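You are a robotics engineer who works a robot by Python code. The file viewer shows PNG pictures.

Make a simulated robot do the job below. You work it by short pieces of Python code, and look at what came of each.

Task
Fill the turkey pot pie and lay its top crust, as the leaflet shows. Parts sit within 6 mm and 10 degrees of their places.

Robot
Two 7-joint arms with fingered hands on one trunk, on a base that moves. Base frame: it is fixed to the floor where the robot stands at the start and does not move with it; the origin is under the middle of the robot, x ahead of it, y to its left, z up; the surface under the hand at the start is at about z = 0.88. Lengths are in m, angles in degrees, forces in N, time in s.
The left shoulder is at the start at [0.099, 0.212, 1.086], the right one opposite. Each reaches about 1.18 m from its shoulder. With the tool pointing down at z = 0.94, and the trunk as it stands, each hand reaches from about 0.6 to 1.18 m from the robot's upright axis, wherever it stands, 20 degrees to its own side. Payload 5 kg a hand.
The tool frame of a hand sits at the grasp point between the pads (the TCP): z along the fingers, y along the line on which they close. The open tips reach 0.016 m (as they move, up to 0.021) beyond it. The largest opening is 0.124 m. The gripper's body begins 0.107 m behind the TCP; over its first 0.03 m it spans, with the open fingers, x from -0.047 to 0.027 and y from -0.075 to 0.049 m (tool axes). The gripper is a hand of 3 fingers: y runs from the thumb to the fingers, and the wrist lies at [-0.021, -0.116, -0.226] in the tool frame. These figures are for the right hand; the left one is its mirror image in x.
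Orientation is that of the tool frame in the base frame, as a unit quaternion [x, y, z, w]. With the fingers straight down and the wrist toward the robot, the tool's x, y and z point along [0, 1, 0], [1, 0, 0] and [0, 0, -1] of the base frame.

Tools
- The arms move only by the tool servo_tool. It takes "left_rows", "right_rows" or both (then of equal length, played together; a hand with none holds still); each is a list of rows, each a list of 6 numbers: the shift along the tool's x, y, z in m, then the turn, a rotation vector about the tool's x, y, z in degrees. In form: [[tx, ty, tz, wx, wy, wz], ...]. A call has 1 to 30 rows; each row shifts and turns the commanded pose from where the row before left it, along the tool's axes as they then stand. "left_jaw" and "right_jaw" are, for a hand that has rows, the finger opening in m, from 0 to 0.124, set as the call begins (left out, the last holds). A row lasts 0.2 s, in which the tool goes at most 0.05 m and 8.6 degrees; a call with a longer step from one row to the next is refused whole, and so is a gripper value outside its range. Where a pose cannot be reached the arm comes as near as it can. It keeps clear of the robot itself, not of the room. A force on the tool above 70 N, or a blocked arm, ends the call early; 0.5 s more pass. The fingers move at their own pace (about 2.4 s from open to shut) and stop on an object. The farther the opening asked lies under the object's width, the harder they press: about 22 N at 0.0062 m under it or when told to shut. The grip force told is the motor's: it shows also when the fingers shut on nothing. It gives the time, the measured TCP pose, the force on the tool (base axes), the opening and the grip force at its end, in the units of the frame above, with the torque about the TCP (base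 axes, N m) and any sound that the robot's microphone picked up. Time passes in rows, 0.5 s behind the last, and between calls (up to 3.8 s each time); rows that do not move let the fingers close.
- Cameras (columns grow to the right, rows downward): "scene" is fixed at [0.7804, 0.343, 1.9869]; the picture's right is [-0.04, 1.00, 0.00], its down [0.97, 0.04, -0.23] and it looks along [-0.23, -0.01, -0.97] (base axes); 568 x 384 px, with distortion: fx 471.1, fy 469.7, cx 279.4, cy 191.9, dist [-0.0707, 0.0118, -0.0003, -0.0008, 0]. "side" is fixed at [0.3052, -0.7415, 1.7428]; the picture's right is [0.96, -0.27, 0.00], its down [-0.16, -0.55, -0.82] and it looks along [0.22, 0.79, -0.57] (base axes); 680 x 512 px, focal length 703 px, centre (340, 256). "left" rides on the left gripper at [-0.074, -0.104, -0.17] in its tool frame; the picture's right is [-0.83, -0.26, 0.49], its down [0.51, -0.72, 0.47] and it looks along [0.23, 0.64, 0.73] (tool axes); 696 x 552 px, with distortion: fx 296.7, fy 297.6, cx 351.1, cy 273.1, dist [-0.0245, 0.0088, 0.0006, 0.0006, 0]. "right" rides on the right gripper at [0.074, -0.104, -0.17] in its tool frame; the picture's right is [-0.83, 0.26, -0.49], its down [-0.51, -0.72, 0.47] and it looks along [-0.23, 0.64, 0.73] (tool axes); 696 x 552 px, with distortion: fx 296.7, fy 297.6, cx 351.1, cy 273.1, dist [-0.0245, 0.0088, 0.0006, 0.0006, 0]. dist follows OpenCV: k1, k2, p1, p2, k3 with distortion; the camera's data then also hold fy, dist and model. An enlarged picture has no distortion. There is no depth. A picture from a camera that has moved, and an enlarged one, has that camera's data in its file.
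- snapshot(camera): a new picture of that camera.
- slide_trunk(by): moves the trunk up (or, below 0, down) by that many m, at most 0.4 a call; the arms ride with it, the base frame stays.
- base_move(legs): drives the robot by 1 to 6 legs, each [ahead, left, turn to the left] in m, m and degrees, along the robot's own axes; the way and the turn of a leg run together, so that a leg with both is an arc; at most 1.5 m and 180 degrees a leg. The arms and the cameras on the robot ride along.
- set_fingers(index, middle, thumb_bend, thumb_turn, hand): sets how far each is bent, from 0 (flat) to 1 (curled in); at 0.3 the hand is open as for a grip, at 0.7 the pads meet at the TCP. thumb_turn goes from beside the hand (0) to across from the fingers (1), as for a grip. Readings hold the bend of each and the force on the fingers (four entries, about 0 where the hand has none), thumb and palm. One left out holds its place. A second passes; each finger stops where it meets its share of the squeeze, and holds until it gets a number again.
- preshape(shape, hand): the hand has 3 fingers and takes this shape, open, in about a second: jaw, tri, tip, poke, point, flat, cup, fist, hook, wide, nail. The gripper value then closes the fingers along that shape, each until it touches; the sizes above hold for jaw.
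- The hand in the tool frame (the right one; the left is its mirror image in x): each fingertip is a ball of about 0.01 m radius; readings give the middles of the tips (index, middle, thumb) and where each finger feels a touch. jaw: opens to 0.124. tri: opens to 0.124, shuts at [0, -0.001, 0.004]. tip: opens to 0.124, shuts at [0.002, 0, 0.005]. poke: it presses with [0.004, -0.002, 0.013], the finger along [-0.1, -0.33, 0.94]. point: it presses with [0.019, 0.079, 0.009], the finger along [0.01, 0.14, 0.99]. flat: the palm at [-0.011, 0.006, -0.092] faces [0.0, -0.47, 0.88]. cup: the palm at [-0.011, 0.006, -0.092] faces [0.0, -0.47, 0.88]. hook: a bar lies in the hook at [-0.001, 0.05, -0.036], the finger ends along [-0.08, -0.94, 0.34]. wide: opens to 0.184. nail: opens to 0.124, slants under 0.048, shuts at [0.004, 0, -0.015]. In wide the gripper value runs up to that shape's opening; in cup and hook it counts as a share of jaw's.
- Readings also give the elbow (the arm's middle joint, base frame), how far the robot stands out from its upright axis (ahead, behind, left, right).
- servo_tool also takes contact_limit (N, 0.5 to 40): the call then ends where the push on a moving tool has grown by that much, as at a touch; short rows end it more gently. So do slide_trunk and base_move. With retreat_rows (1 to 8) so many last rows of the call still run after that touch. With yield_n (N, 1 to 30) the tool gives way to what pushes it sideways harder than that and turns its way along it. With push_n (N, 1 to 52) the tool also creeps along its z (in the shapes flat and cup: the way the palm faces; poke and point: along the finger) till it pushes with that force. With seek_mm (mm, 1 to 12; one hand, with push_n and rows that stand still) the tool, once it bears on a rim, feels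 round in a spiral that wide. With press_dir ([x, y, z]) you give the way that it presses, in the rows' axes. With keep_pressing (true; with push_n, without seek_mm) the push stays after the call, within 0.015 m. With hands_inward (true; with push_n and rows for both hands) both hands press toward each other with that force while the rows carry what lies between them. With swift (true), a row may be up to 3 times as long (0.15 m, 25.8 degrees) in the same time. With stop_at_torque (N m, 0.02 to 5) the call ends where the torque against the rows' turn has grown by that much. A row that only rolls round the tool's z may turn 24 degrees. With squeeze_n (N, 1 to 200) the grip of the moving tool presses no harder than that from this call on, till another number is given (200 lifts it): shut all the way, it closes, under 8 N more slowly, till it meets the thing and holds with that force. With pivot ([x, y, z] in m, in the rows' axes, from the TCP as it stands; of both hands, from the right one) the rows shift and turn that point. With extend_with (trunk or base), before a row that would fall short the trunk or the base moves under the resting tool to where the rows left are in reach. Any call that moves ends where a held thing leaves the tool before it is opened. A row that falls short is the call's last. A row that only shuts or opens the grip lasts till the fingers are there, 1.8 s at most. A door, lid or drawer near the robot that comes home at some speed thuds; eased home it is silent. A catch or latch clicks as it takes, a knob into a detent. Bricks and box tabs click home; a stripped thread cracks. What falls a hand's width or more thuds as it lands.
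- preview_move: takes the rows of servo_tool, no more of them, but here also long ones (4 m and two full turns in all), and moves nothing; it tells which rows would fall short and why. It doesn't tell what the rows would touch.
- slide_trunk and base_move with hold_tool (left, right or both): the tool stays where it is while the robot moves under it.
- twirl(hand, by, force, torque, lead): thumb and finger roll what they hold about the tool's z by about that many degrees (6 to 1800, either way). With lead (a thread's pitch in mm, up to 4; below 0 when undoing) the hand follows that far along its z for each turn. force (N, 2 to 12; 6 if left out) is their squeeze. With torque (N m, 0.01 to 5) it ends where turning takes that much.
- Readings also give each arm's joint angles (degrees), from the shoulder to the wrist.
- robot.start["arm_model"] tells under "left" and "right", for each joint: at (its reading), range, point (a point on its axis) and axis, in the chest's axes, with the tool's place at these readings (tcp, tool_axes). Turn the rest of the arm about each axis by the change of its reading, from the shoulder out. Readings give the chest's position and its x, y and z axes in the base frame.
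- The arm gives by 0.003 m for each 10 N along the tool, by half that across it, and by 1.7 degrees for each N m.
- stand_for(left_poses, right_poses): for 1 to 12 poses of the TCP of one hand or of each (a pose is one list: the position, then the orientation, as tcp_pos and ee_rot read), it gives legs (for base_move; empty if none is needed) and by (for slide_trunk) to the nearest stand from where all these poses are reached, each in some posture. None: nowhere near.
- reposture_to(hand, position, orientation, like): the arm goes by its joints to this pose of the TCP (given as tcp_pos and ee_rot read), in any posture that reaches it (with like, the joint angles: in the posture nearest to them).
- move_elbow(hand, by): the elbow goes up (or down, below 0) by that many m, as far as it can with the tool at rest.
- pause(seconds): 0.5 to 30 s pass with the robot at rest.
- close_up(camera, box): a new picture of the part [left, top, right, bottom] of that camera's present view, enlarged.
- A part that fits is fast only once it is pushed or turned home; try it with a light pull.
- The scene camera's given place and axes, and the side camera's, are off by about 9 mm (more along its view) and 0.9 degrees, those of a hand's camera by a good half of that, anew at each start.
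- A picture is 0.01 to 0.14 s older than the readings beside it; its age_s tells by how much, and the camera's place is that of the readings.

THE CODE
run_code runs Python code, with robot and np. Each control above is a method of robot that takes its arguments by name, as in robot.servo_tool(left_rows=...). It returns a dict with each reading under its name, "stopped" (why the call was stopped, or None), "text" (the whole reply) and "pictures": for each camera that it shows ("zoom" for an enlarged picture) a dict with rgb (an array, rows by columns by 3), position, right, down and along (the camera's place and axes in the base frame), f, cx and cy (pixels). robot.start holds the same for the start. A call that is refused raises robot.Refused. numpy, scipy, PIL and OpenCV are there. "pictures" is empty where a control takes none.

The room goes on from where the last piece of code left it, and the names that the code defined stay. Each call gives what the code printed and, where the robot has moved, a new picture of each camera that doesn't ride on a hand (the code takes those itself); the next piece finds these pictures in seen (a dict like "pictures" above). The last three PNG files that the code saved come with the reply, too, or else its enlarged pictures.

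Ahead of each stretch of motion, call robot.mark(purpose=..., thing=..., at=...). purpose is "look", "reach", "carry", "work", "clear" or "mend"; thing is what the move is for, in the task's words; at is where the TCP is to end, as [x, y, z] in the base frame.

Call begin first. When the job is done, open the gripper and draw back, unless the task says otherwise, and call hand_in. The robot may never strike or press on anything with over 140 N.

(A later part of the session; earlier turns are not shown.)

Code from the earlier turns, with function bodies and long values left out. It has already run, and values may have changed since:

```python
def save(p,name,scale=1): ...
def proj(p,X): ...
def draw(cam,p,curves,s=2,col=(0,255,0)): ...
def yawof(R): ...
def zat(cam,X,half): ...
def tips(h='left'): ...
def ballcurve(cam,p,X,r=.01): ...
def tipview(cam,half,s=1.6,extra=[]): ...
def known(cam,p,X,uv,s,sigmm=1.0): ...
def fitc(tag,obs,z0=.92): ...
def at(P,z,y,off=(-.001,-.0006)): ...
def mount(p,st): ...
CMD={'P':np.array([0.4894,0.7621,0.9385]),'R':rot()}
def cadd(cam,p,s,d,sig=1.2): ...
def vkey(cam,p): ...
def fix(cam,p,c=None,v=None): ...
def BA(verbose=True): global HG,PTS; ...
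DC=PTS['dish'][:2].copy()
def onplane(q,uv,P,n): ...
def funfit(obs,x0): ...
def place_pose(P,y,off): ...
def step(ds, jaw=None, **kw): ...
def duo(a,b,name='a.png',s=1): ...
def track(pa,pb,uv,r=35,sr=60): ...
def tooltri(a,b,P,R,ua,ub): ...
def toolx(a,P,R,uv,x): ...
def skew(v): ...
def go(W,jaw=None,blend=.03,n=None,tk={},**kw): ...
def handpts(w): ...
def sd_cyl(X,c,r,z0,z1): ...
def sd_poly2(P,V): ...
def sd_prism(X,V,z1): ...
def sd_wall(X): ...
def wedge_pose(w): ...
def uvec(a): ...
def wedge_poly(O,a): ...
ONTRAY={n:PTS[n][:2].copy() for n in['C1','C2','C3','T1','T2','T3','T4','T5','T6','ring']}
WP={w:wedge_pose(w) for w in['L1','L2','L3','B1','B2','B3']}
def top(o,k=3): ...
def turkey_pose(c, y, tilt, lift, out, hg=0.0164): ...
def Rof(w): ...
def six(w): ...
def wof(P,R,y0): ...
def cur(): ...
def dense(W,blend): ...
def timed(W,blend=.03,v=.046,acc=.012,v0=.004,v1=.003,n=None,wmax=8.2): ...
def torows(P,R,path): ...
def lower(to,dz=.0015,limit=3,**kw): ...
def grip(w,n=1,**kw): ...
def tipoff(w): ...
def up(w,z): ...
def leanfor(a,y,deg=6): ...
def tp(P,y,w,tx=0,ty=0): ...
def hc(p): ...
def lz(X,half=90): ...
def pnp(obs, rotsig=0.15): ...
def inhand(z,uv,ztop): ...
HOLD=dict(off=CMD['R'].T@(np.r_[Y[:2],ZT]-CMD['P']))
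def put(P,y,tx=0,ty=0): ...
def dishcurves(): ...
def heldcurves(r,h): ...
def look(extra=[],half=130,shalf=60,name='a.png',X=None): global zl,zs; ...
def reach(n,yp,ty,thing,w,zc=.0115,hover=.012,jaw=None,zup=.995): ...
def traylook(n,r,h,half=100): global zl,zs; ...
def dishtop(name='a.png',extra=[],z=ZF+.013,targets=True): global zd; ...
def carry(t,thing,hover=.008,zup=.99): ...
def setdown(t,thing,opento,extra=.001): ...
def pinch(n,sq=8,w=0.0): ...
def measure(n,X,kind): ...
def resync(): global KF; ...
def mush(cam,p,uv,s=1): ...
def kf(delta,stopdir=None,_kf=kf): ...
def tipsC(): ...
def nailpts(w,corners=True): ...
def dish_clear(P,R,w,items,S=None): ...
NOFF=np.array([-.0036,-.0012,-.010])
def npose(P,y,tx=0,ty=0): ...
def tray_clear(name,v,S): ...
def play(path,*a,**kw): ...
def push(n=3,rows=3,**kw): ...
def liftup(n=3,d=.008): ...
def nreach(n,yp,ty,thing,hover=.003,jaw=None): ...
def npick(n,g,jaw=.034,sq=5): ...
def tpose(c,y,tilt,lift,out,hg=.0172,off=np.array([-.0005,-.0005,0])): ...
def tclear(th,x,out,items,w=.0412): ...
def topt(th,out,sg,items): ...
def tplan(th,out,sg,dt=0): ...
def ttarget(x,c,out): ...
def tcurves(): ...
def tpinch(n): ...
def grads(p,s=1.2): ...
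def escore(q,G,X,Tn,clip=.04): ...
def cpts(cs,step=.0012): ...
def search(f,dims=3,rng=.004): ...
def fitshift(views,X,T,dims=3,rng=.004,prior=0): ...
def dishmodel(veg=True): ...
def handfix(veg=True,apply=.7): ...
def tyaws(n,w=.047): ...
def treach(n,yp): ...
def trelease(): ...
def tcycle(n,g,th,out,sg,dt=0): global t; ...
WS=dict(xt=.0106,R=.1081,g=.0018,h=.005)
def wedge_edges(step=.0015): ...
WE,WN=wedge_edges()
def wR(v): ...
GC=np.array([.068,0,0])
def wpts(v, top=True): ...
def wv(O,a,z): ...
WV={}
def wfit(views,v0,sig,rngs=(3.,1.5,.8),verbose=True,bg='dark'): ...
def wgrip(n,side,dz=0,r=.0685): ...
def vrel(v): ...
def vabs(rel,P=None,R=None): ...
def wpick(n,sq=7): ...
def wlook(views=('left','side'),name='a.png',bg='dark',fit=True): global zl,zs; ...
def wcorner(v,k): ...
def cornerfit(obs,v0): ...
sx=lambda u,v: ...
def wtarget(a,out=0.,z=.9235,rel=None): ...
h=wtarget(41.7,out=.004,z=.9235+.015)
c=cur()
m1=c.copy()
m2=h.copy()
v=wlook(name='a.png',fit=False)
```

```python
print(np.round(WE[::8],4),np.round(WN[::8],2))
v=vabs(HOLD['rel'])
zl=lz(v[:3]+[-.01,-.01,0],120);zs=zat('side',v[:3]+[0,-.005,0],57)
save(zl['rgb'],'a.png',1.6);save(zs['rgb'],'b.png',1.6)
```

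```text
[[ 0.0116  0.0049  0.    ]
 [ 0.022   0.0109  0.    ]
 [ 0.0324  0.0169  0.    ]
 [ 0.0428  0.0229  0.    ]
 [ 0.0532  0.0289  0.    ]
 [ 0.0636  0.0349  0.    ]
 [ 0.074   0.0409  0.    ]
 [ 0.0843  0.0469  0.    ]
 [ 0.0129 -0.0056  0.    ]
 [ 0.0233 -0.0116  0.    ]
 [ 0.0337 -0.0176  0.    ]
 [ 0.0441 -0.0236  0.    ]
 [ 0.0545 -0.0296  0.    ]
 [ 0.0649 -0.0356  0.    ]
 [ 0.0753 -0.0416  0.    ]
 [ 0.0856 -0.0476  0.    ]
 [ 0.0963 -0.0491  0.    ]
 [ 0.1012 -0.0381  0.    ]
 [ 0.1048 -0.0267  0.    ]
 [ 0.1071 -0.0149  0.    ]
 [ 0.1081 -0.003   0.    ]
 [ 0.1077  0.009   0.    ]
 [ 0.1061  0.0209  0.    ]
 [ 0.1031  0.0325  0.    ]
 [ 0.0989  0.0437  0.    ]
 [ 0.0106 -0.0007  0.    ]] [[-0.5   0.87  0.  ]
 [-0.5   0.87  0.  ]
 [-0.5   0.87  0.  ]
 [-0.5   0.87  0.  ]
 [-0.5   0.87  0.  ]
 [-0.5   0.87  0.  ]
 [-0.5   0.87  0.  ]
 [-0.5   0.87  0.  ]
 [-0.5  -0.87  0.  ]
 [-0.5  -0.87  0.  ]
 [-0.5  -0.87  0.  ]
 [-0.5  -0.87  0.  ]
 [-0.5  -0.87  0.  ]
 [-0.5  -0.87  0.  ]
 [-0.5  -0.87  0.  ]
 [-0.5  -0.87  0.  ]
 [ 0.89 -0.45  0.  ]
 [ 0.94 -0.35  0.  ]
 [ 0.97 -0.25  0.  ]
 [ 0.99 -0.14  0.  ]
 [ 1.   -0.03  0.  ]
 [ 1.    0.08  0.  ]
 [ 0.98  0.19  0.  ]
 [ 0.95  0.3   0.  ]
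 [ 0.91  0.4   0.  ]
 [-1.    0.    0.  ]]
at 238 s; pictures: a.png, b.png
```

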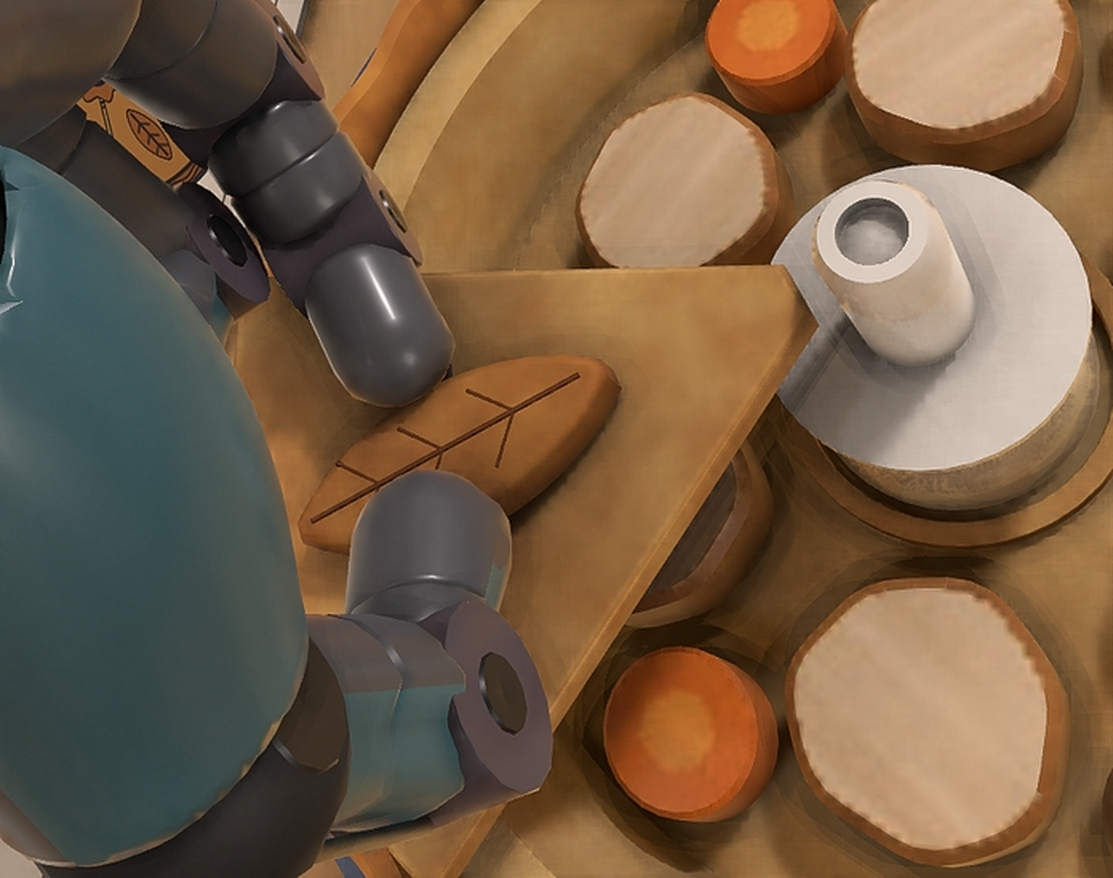

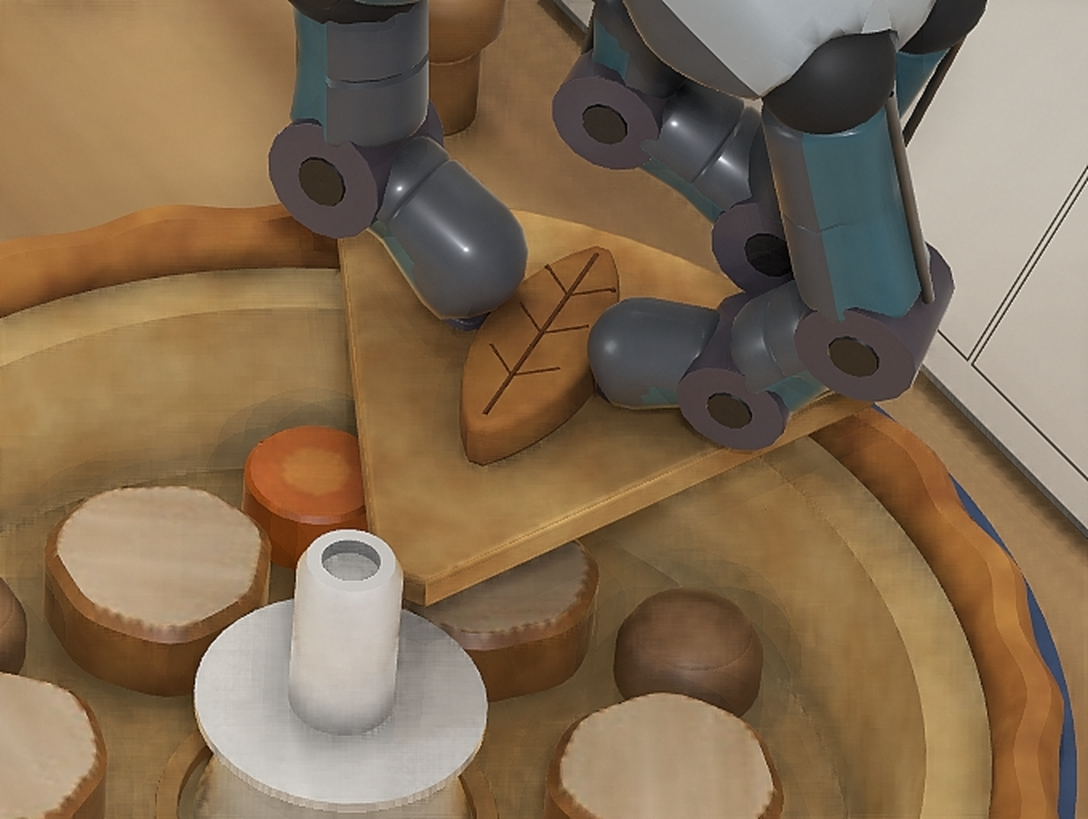

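```python
from scipy.optimize import minimize
def wedges_model(v,q):
    Nw=WN@wR(v).T;front=np.einsum('ij,ij->i',Nw,q['position']-wpts(v))>0
    X=np.where(front[:,None],wpts(v,False),wpts(v));Tn=np.cross(wR(v)[:,2],Nw);return X,Tn
def gfit(views,v0,sig=np.array([.002,.002,.002,.03,.03,.03]),verbose=True,tries=12,seed=0):
    # views: (cam,pic,offset of the scene as that camera sees it)
    Gs=[(fix(c,p),[grads(p,s) for s in(3.,1.8,1.0)],np.array(o,float),p['rgb'].shape) for c,p,o in views]
    def f(x,k):
        v=v0+x*sig;s=0
        for q,G,o,sh in Gs:
            X,T=wedges_model(v,q);X=X+o;uv=proj(q,X);ok=(uv[:,0]>2)&(uv[:,1]>2)&(uv[:,0]<sh[1]-3)&(uv[:,1]<sh[0]-3)
            s+=(escore(q,G[k],X,T,clip=(.02,.03,.05)[k])*ok).sum()
        return -s+1.5*x@x
    rs=np.random.RandomState(seed);best=None
    for t in range(tries):
        x=rs.randn(6)*.5*(t>0)
        for k in range(3): s=minimize(f,x,args=(k,),method='Nelder-Mead',options=dict(initial_simplex=np.vstack([x,x+np.eye(6)*(.5,.25,.12)[k]]),xatol=.02,fatol=.1,maxfev=400));x=s.x
        if best is None or s.fun<best.fun: best=s
    v=v0+best.x*sig
    if verbose: print('gfit score %.0f'%-best.fun,'d',np.round((v-v0)[:3]*1000,1),np.round(np.degrees((v-v0)[3:]),2))
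    return v
def wreport(v,a):
    vt=wv(DC,a,.9235);u=uvec(a);n=np.array([-u[1],u[0]]);out=[]
    for k in('t+','t-','c+','c-'):
        e=(wcorner(v,k)-wcorner(vt,k))*1000;out.append('%s rad %.1f tan %.1f z %.1f'%(k,e[:2]@u,e[:2]@n,e[2]))
    print(' | '.join(out),'| dir %.1f tilt'%((np.degrees(v[3]-vt[3])+180)%360-180),np.round(np.degrees(v[4:]),1))
def wdish(a,name='a.png',veg=False,cams=('left','side'),d=None):
    global zl,zs,DOFF
    v=vabs(HOLD['rel']);zl=lz(np.r_[DC+.035*uvec(a),.925],220)
    d=handfix(veg=veg,apply=0) if d is None else d;DOFF=d
    z1=lz(v[:3],170);zs=zat('side',v[:3],62)
    V={'left':('left',z1,d),'side':('side',zs,np.zeros(3))}
    if 'scene' in cams: V['scene']=('scene',zat('scene',v[:3],40),np.zeros(3))
    w=v.copy();w[:3]-=d;w=gfit([V[c] for c in cams],w);wreport(w,a)
    duo(draw('left',z1,[wedges_model(w,fix('left',z1))[0][::2]+d],1),draw('side',zs,[wedges_model(w,fix('side',zs))[0][::2]],1),name);return w
w=wdish(41.7,veg=True)
```

```text
hand offset [-0.   -1.   -0.25] 933
gfit score 247 d [-0.3 -0.9  0.8] [ 2.59  0.08 -1.72]
t+ rad 2.4 tan -4.2 z 13.3 | t- rad 2.8 tan -4.2 z 13.3 | c+ rad 0.1 tan -0.5 z 15.9 | c- rad 4.9 tan -0.4 z 15.8 | dir 2.6 tilt [ 0.1 -1.7]
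at 238 s; pictures: a.png
```

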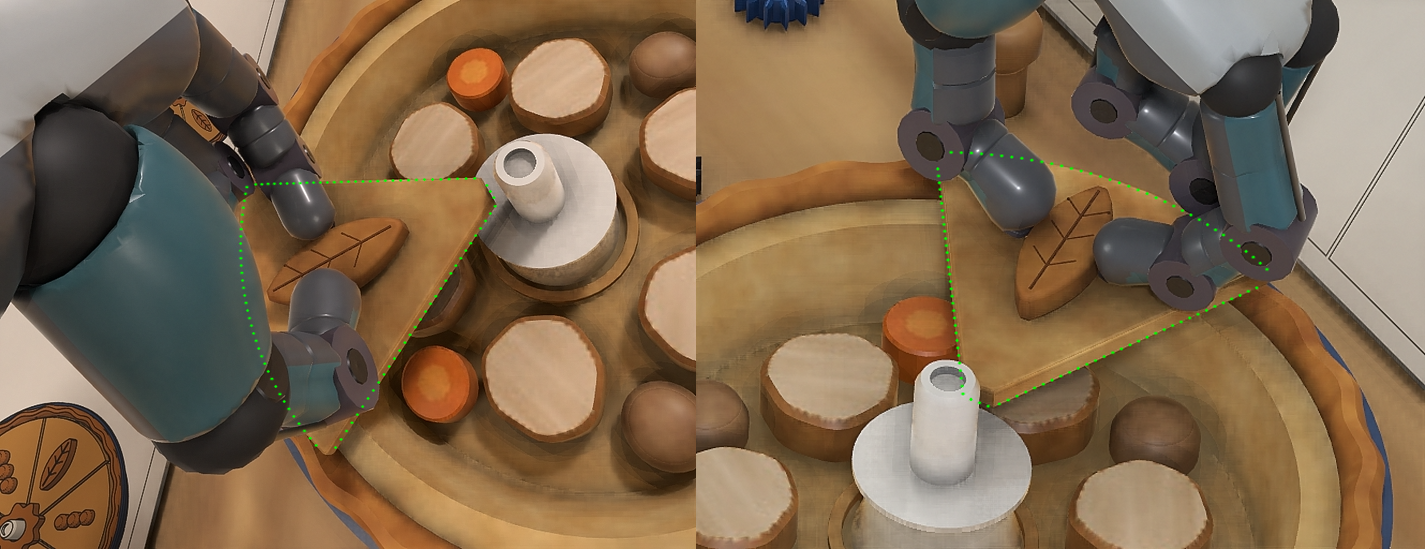

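```python
def setrel(w):
    x=w.copy();x[:3]+=DOFF;HOLD['rel']=vrel(x)
setrel(w)
t=wtarget(41.7,out=.001,z=.9235+.005);t[:3]+=DOFF*.5;print(t,cur())
r=lower(t,dz=.0016,limit=2.5)
w=wdish(41.7,veg=True)
```

```text
[  0.68997837   0.07285208   0.93496378 -48.85204582   5.58196888  -3.27402513] [  0.69200534   0.07334208   0.94530318 -46.17884994   5.68476487  -1.54756015]
t 239.5 rows 7 err [ 1.1  0.2 -1.3  0.1 -0.1 -0.  -1.2  0.4  0.2  0.   0.   0. ] cmd [  0.69     0.0729   0.9348 -48.8508   5.5853  -3.268 ] F [1.3, -0.1, -0.9] w 0.0116 g 6.9 q [107.  46. -98. 106.  78. -48.  16.] elb [0.42 0.53 1.25] 
hand offset [-1.5 -0.5  1. ] 923
gfit score 254 d [ 0.1 -0.2 -0.1] [-0.05 -1.08 -0.62]
t+ rad -0.2 tan 0.9 z 5.1 | t- rad -0.2 tan 0.9 z 5.3 | c+ rad -0.1 tan 0.9 z 5.1 | c- rad -0.2 tan 0.9 z 7.1 | dir -0.0 tilt [-1.1 -0.6]
at 240 s; pictures: scene, side, a.png
```

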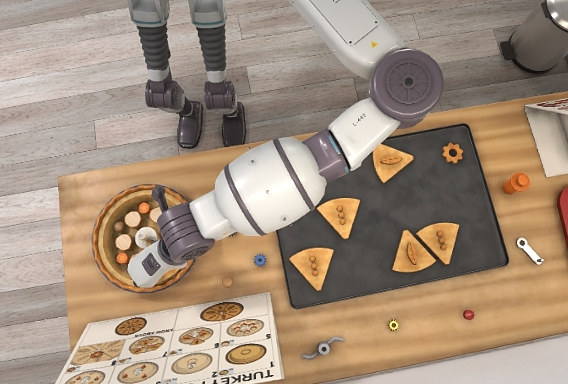

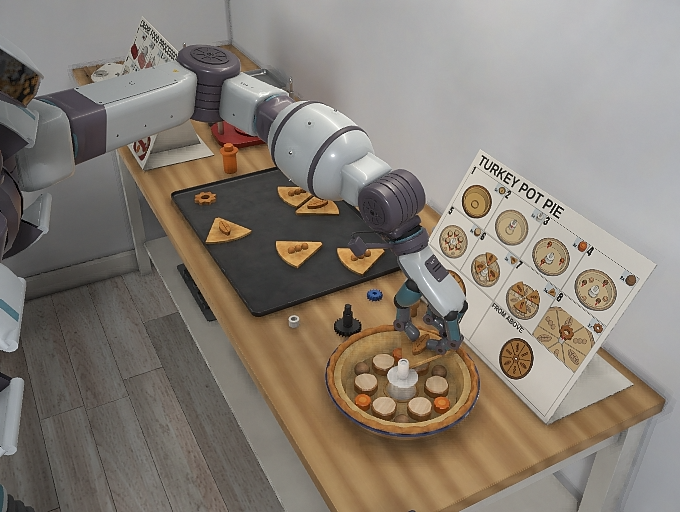

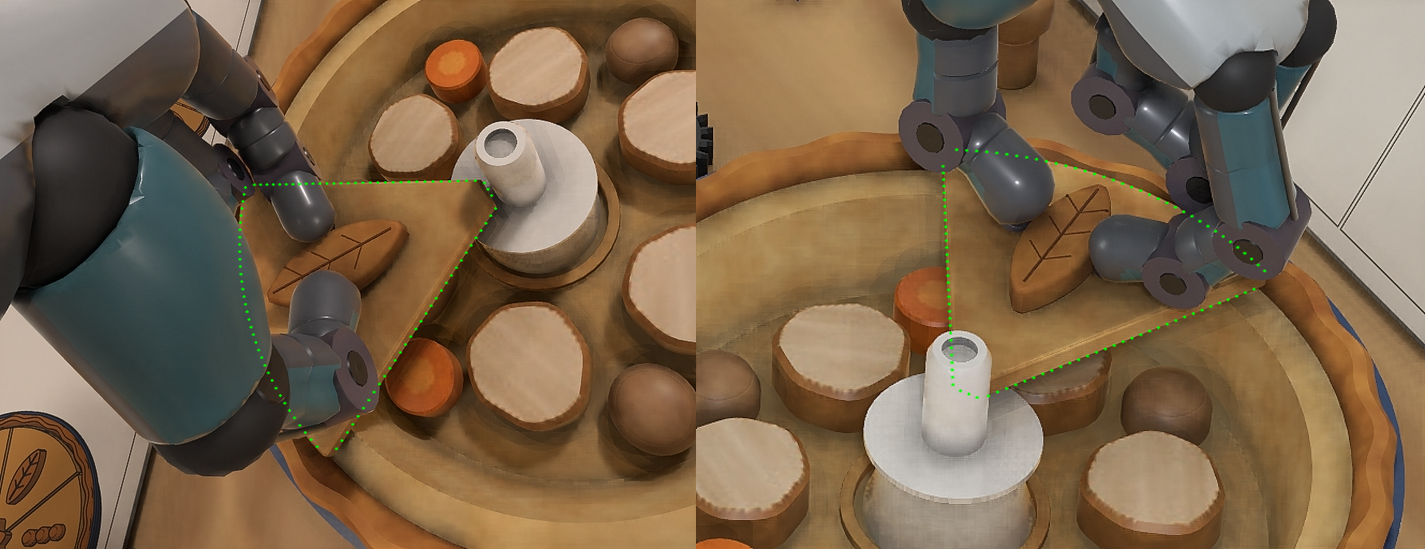

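```python
def wshift(w,a,out=.0007):
    vt=wv(DC+out*uvec(a),a,.9235);return vt[:2]-w[:2]
setrel(w);t=cur();t[:2]+=wshift(w,41.7);t[2]-=w[2]-.9235+.0022;print(t)
r=lower(t,dz=.0012,limit=2.2)
w=wdish(41.7,veg=True)
```

```text
[  0.69112505   0.07284728   0.92676046 -48.85078609   5.58527358  -3.26803246]
t 241.2 rows 7 err [ 2.1 -2.   0.5  0.1 -0.1 -0.   0.1 -0.7  1.4 -0.  -0.   0.1] cmd [  0.6913   0.0727   0.9291 -48.8432   5.5833  -3.2669] F [-0.6, -0.1, 0.2] w 0.0116 g 7.1 q [107.  45. -99. 106.  78. -48.  16.] elb [0.42 0.53 1.25] STOP stopped in row 6 (left hand): the force on the tool changed 
hand offset [-1.   -1.    1.25] 897
gfit score 251 d [-0.1  0.3 -0. ] [-0.05  1.3   0.21]
t+ rad 0.8 tan -0.6 z -0.0 | t- rad 0.8 tan -0.6 z -0.1 | c+ rad 0.9 tan -0.7 z 0.8 | c- rad 0.7 tan -0.7 z 0.3 | dir -0.1 tilt [ 0.2 -0.4]
at 241 s; pictures: scene, side, a.png
```

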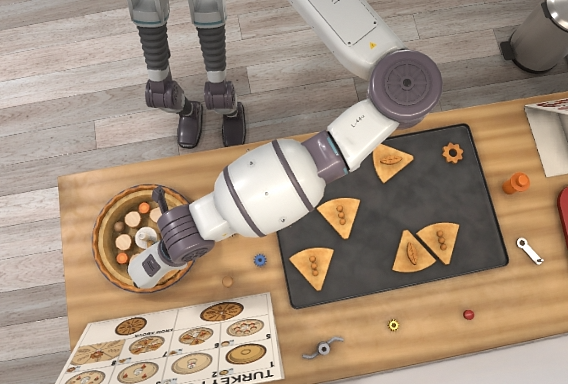

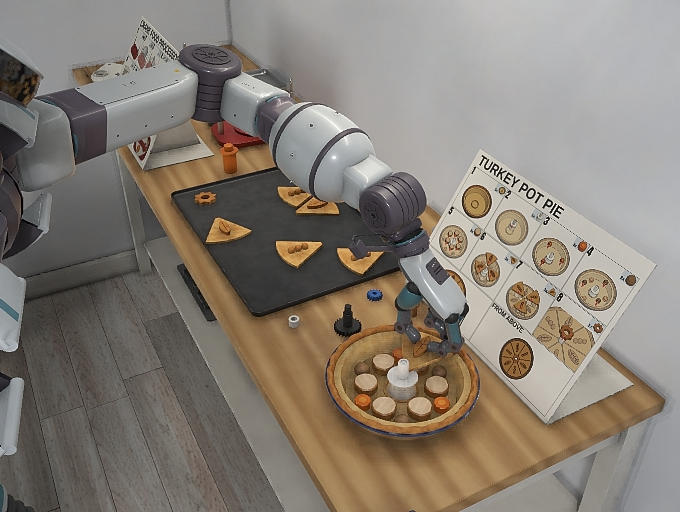

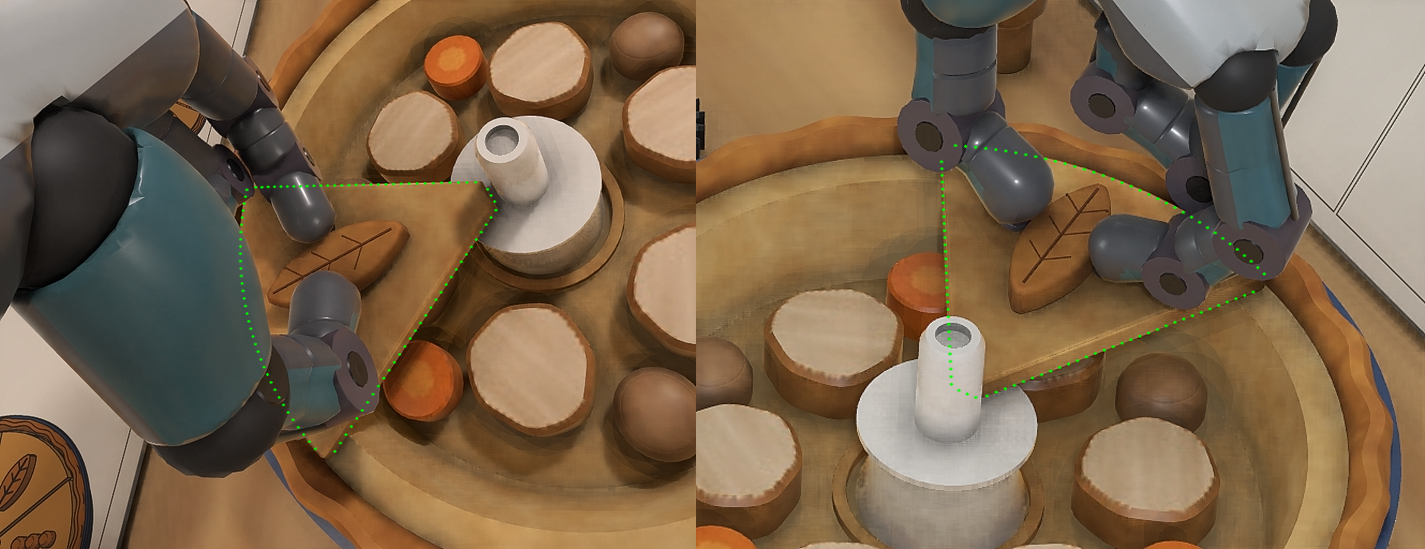

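```python
PW={'L1':(41.7,w.copy())}
print(WP.keys(),ONTRAY.keys())
for n in('L2','L3','B1','B2','B3'):
    for s in(-1,1):
        g=wgrip(n,s);g[2]=.8865;print(n,s,np.round(g,3),tray_clear(n,g,nailpts(.031)))
def reach(W):
    path=[];c=cur()
    for w_ in W:
        w_=six(w_);k=max(1,int(np.ceil(abs(w_[3]-c[3])/40)))
        for i in range(k): path.append(c+(w_-c)*(i+1)/k)
        c=w_
    t=robot.preview_move(left_rows=torows(CMD['P'],CMD['R'],np.array(path)))['text'];return [l[:260] for l in t.split('\n') if 'fingertips at' not in l][:3]
def wplace0(a,y,z=.925): return npose(np.r_[DC+.0685*uvec(a),z+.01],y)
print('A',reach([up(wgrip('L2',1),.98),wgrip('L2',1),up(wplace0(-78.3,11.7),.98),wplace0(-78.3,11.7)]))
print('A',reach([up(wgrip('L3',1),.98),wgrip('L3',1),up(wplace0(161.7,-108.3),.98),wplace0(161.7,-108.3)]))
print('B',reach([up(wgrip('L3',1),.98),wgrip('L3',1),up(wplace0(-78.3,11.7),.98),wplace0(-78.3,11.7)]))
print('B',reach([up(wgrip('L2',-1),.98),wgrip('L2',-1),up(wplace0(161.7,71.7),.98),wplace0(161.7,71.7)]))
```

```text
dict_keys(['L1', 'L2', 'L3', 'B1', 'B2', 'B3']) dict_keys(['ring'])
L2 -1 [  0.654   0.632   0.886 -77.354   0.      0.   ] (np.float64(0.008753675935981677), 'B3')
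L2 1 [  0.647   0.633   0.886 102.646   0.      0.   ] (np.float64(0.0070317671573838485), 'B3')
L3 -1 [  0.425   0.584   0.886 189.974   0.      0.   ] (np.float64(0.006293603245039961), 'rim0')
L3 1 [0.426 0.591 0.886 9.974 0.    0.   ] (np.float64(0.006655232646984192), 'rim0')
B1 -1 [  0.558   0.468   0.886 102.36    0.      0.   ] (np.float64(0.0569988075433355), 'L1')
B1 1 [  0.566   0.468   0.886 -77.64    0.      0.   ] (np.float64(0.0483676097577351), 'L1')
B2 -1 [  0.679   0.406   0.886 102.764   0.      0.   ] (np.float64(0.007221621803254216), 'L1')
B2 1 [  0.686   0.405   0.886 -77.236   0.      0.   ] (np.float64(0.008362569126755946), 'L1')
B3 -1 [  0.611   0.703   0.886 102.589   0.      0.   ] (np.float64(0.008977727235913936), 'L2')
B3 1 [  0.619   0.702   0.886 -77.411   0.      0.   ] (np.float64(0.007237285358649559), 'L2')
A ['every row is in reach']
A ['every row is in reach']
B ['every row is in reach']
B ['every row is in reach']
at 241 s; pictures: scene, side
```

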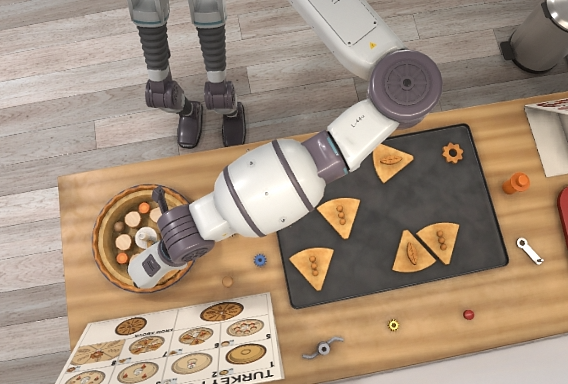

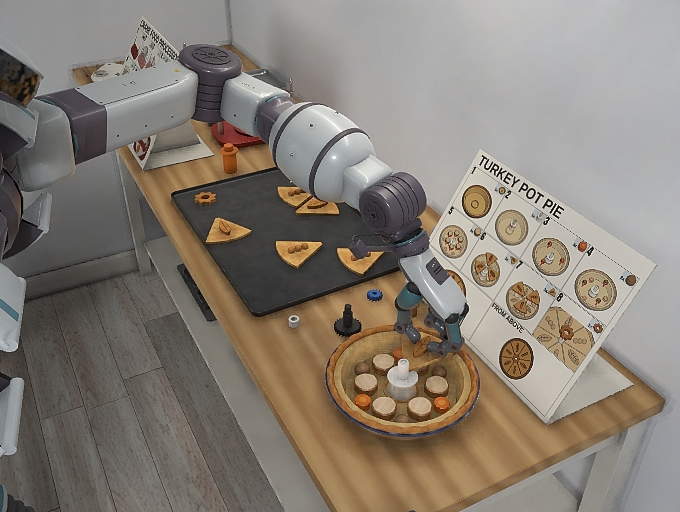

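```python
for dy,tx,ty in[(6,0,0),(12,0,0),(3,7,-4),(3,-7,-4),(3,7,4),(3,-7,4)]:
    p=wplace0(161.7,71.7+dy);p[4:]=tx,ty
    print(dy,tx,ty,reach([up(wgrip('L2',-1),.98),wgrip('L2',-1),up(p,.98),p]))
for dy,tx,ty in[(6,0,0),(12,0,0),(3,7,-4),(3,-7,-4),(3,7,4),(3,-7,4)]:
    p=wplace0(-18.3,71.7+dy);p[4:]=tx,ty
    print(dy,tx,ty,reach([up(wgrip('B2',1),.98),wgrip('B2',1),up(p,.98),p]))
```

```text
6 0 0 ['every row is in reach']
12 0 0 ['left hand would fall short: row 7, 8 (row 7: joint 6, 7 at its end (1 is at the shoulder); short by 0.01 m and 3.0 degrees; another posture of the arm reaches the last pose; with extend_with the robot looks for a place from which the rows are in reach)']
3 7 -4 ['every row is in reach']
3 -7 -4 ['left hand would fall short: row 6, 7 (row 6: joint 6, 7 at its end (1 is at the shoulder); short by 0.003 m and 1.0 degrees; another posture of the arm reaches the last pose; with extend_with the robot looks for a place from which the rows are in reach)']
3 7 4 ['every row is in reach']
3 -7 4 ['every row is in reach']
6 0 0 ['every row is in reach']
12 0 0 ['every row is in reach']
3 7 -4 ['every row is in reach']
3 -7 -4 ['every row is in reach']
3 7 4 ['every row is in reach']
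3 -7 4 ['every row is in reach']
at 241 s; pictures: scene, side
```

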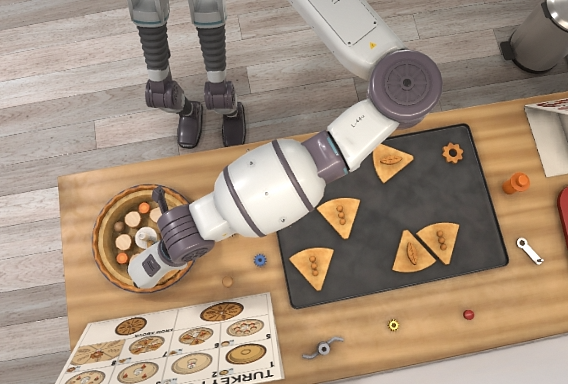

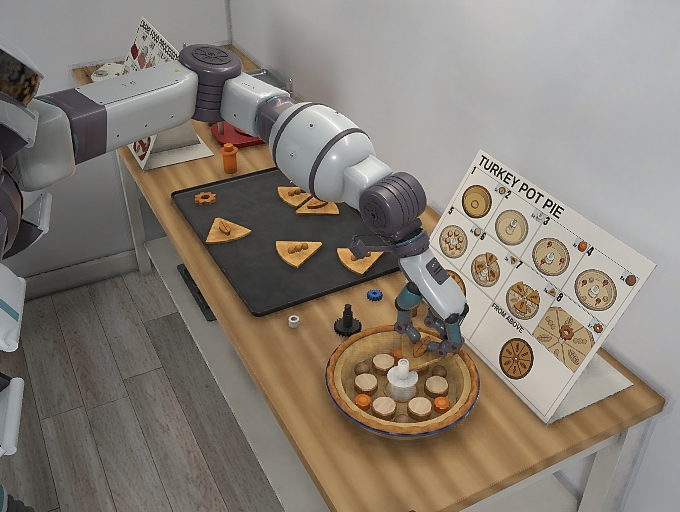

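```python
WP.pop('L1',None)
c=cur();robot.mark(purpose='clear',thing='leaf crust wedge',at=[float(c[0]),float(c[1]),.98])
r=grip(.029,n=1)
w=wdish(41.7,veg=True)
```

```text
t 242.7 grip 0.03 0.1 F [-0.5, 0.3, 0.1] tips [-0.0051, 0.0246, -0.0147] [-0.003, -0.0257, -0.0163] [0.0, 0.1, 0.0, 0.0, 0.1, 0.0] None 
hand offset [-1.  -1.   1.5] 891
gfit score 246 d [-0.   0.7 -0.2] [ 0.13  1.1  -0.13]
t+ rad 1.1 tan -0.5 z -0.3 | t- rad 1.1 tan -0.5 z -0.3 | c+ rad 1.0 tan -0.4 z 0.9 | c- rad 1.2 tan -0.4 z 0.8 | dir 0.1 tilt [ 0.  -0.8]
at 243 s; pictures: scene, side, a.png
```

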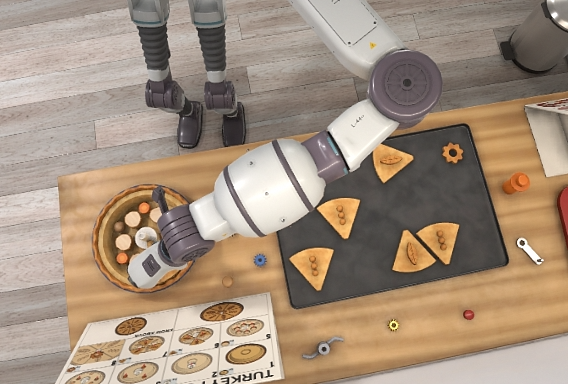

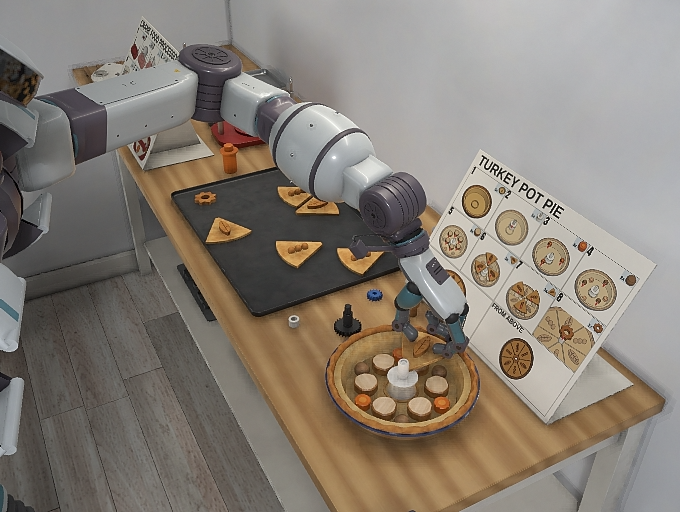

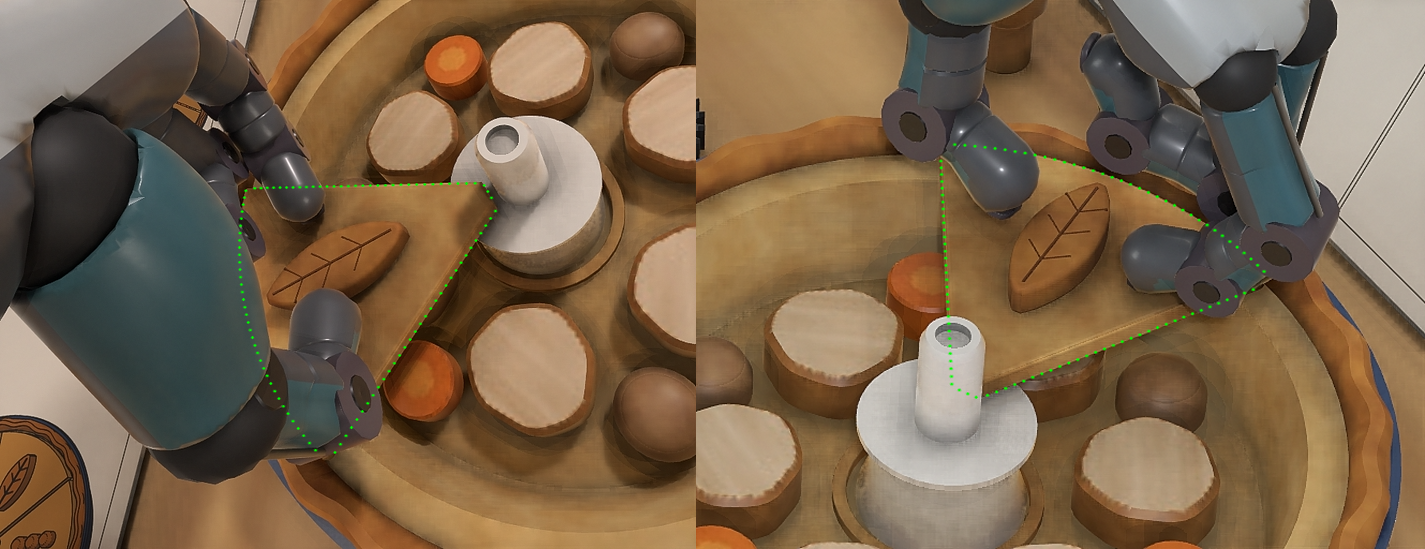

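```python
PW['L1']=(41.7,w.copy())
def wapproach(n,side,jaw=None,zt=.985):
    g=wgrip(n,side);g[2]=.8865;c=cur()
    robot.mark(purpose='reach',thing=('leaf' if n[0]=='L' else 'berry')+' crust wedge',at=[*map(float,g[:3])])
    r=go([up(c,zt),up(g,zt-.015),up(g,g[2]+.022)],jaw=jaw,blend=.035);return g
def wtray(n,name='a.png'):
    global zl,zs
    zl=lz(WV[n][:3],150);zs=zat('side',WV[n][:3],55)
    v=wfit([('left',zl)],WV[n],np.array([.004,.004,.001,.05,.001,.001]))
    duo(draw('left',zl,[wpts(v)[::2]],1),draw('side',zs,[wpts(WV[n])[::2]],1),name);return v
g=wapproach('L3',1)
v=wtray('L3')
dishtop('b.png',extra=[wpts(wv(DC,41.7,.9235))[:192]],z=.9283,targets=False);
```

```text
t 247.0 rows 19 err [ 1.8  0.2  1.9 -0.2 -0.1  0.   1.  -1.6  2.7 -0.3 -0.1 -0.1] cmd [0.4259 0.5913 0.9095 9.9645 0.0045 0.0012] F [-0.3, -0.4, 0.5] w 0.03 g 0.1 q [ 108.  113. -110.  126.   54.  -38.   39.] elb [-0.1   0.67  1.29] 
wfit n [119] med 0.02 d [-1.6 -0.   0.1] [0.03 0.   0.  ]
at 247 s; pictures: scene, side, a.png, b.png
```

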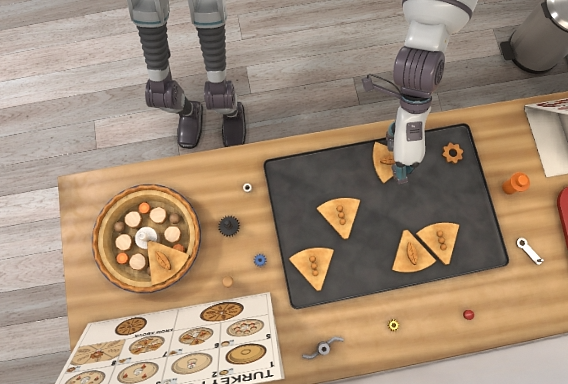

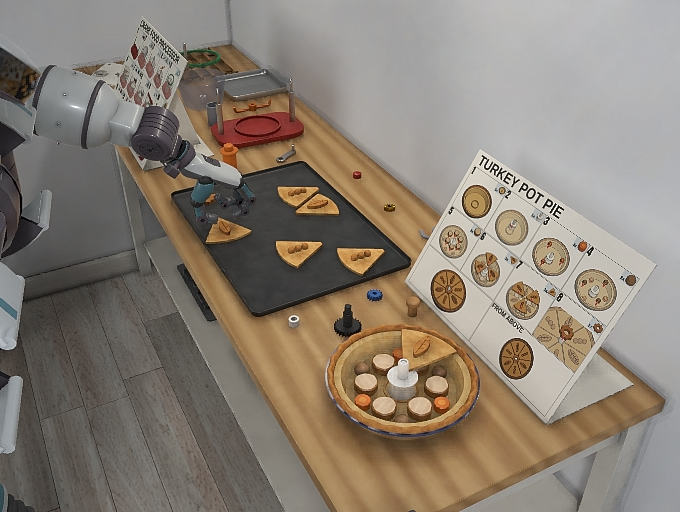

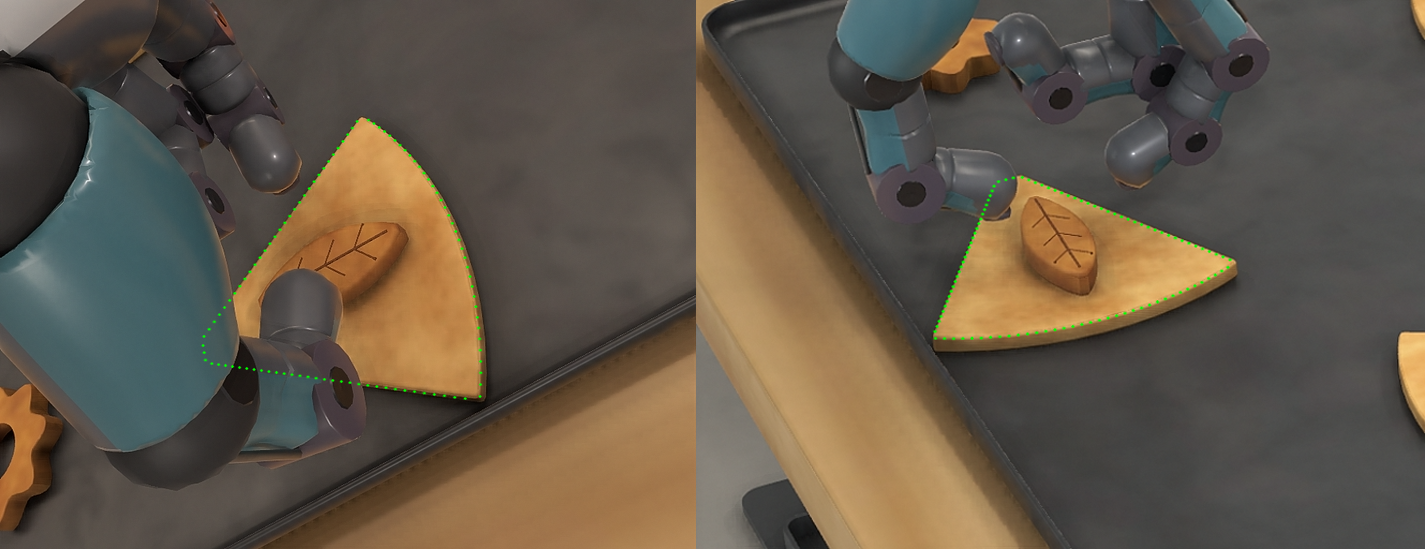

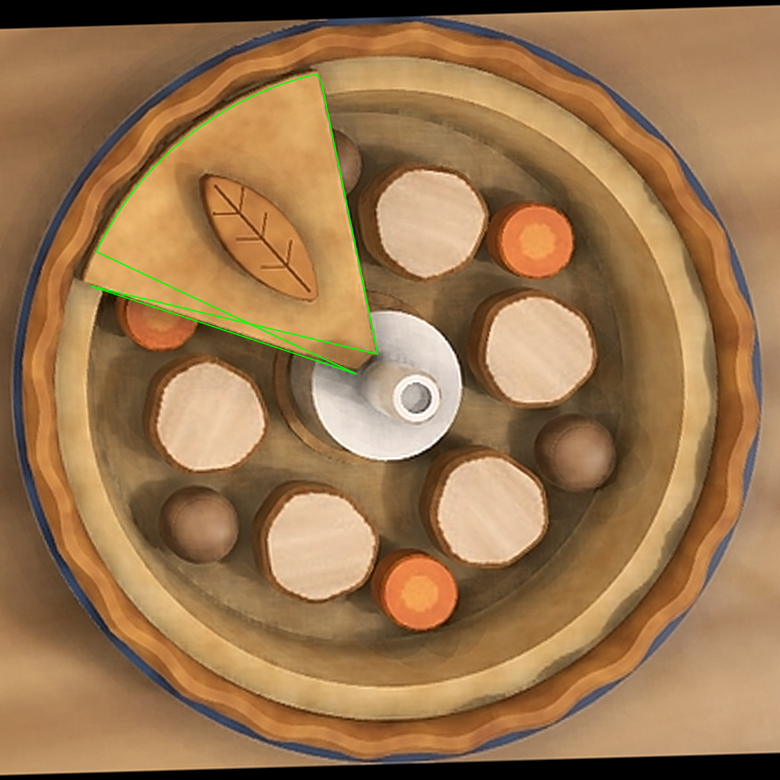

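```python
t=up(g,g[2]+.004);t[:2]+=(v-WV['L3'])[:2]*.4
r=lower(t,dz=.004,limit=4)
v=wtray('L3')
```

```text
t 248.3 rows 5 err [ 0.6  0.3 -2.5 -0.2  0.1  0.  -0.8  1.5  0.1 -0.2 -0.  -0.1] cmd [ 0.425   0.5914  0.8901  9.9682  0.0014 -0.0174] F [0.5, 1.1, 0.1] w 0.03 g 0.0 q [ 108.  112. -112.  125.   50.  -36.   42.] elb [-0.09  0.67  1.29] 
wfit n [97] med 0.05 d [ 0.5 -0.7  0.3] [0.35 0.   0.  ]
at 248 s; pictures: scene, side, a.png
```

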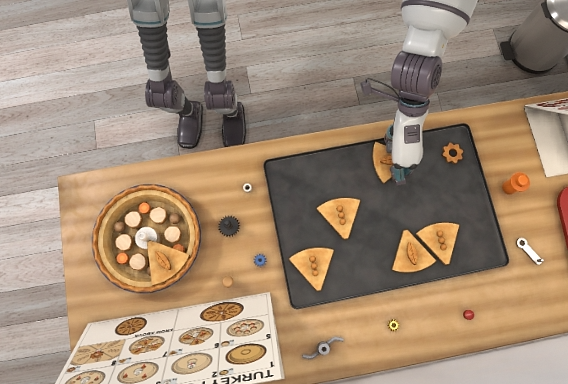

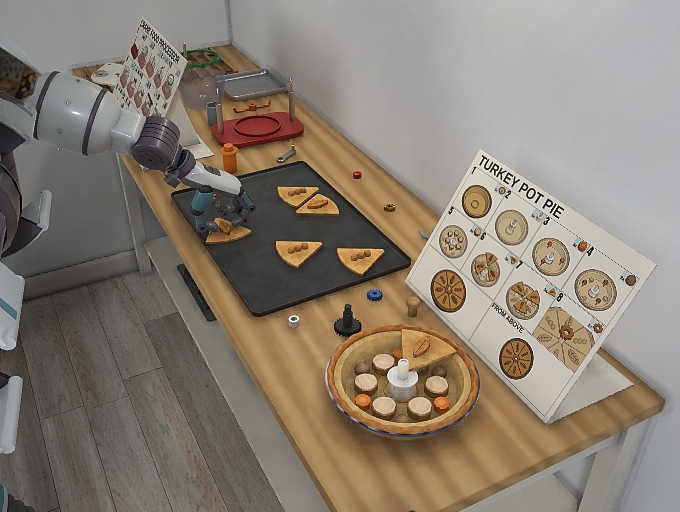

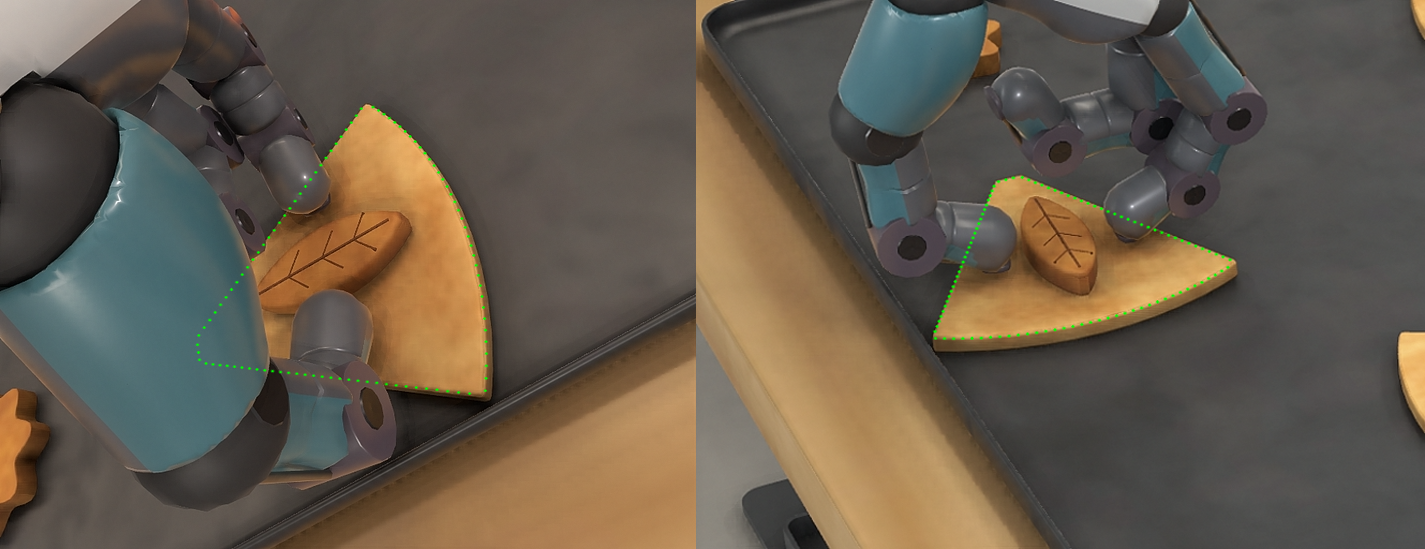

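```python
wpick('L3',6)
v=wlook(fit=False);print(v)
```

```text
t 249.1 push tcp [0.4256, 0.5927, 0.8878] dz -0.2 w 0.03 0.1 F [-0.8, -0.7, 0.3] [0.19, -0.08, -0.03] tips [-0.0051, 0.0246, -0.0147] [-0.003, -0.0257, -0.0163] [0.0, 0.0, 0.0, 0.1, 0.0, 0.0] None  []
t 251.0 push tcp [0.4268, 0.5919, 0.885] dz -2.8 w 0.0174 5.6 F [-0.1, 1.2, 3.5] None tips [-0.0054, 0.0165, -0.0151] [-0.0031, -0.0208, -0.018] [5.8, 0.0, 0.1, 0.1, 5.1, 0.0] [[-0.0059, 0.009, -0.0135], None, [-0.0033, -0.0124, -0.0144]]  []
wfit n [98] med 0.04 d [-0.5 -1.   0.1] [-0.6  0.   0. ]
t 252.0 rows 3 err [ 0.7  1.2 -2.5 -0.2 -0.1  0.  -0.1  1.1 -0.2 -0.2 -0.   0. ] cmd [ 0.4252  0.5917  0.909   9.96   -0.0121 -0.0612] F [0.1, 0.3, 0.4] w 0.0167 g 5.8 q [ 107.  113. -109.  126.   53.  -38.   40.] elb [-0.1   0.67  1.29] 
  tips [-0.0054, 0.0165, -0.0151] [-0.0031, -0.0208, -0.018] [4.0, 0.0, 0.0, 0.1, 4.0, 0.0] [[-0.0048, 0.0088, -0.0137], None, [-0.0035, -0.0127, -0.014]]
[ 0.42454026  0.58719695  0.90976469 -1.40729064  0.00003811 -0.00015379]
at 252 s; pictures: scene, side, a.png
```

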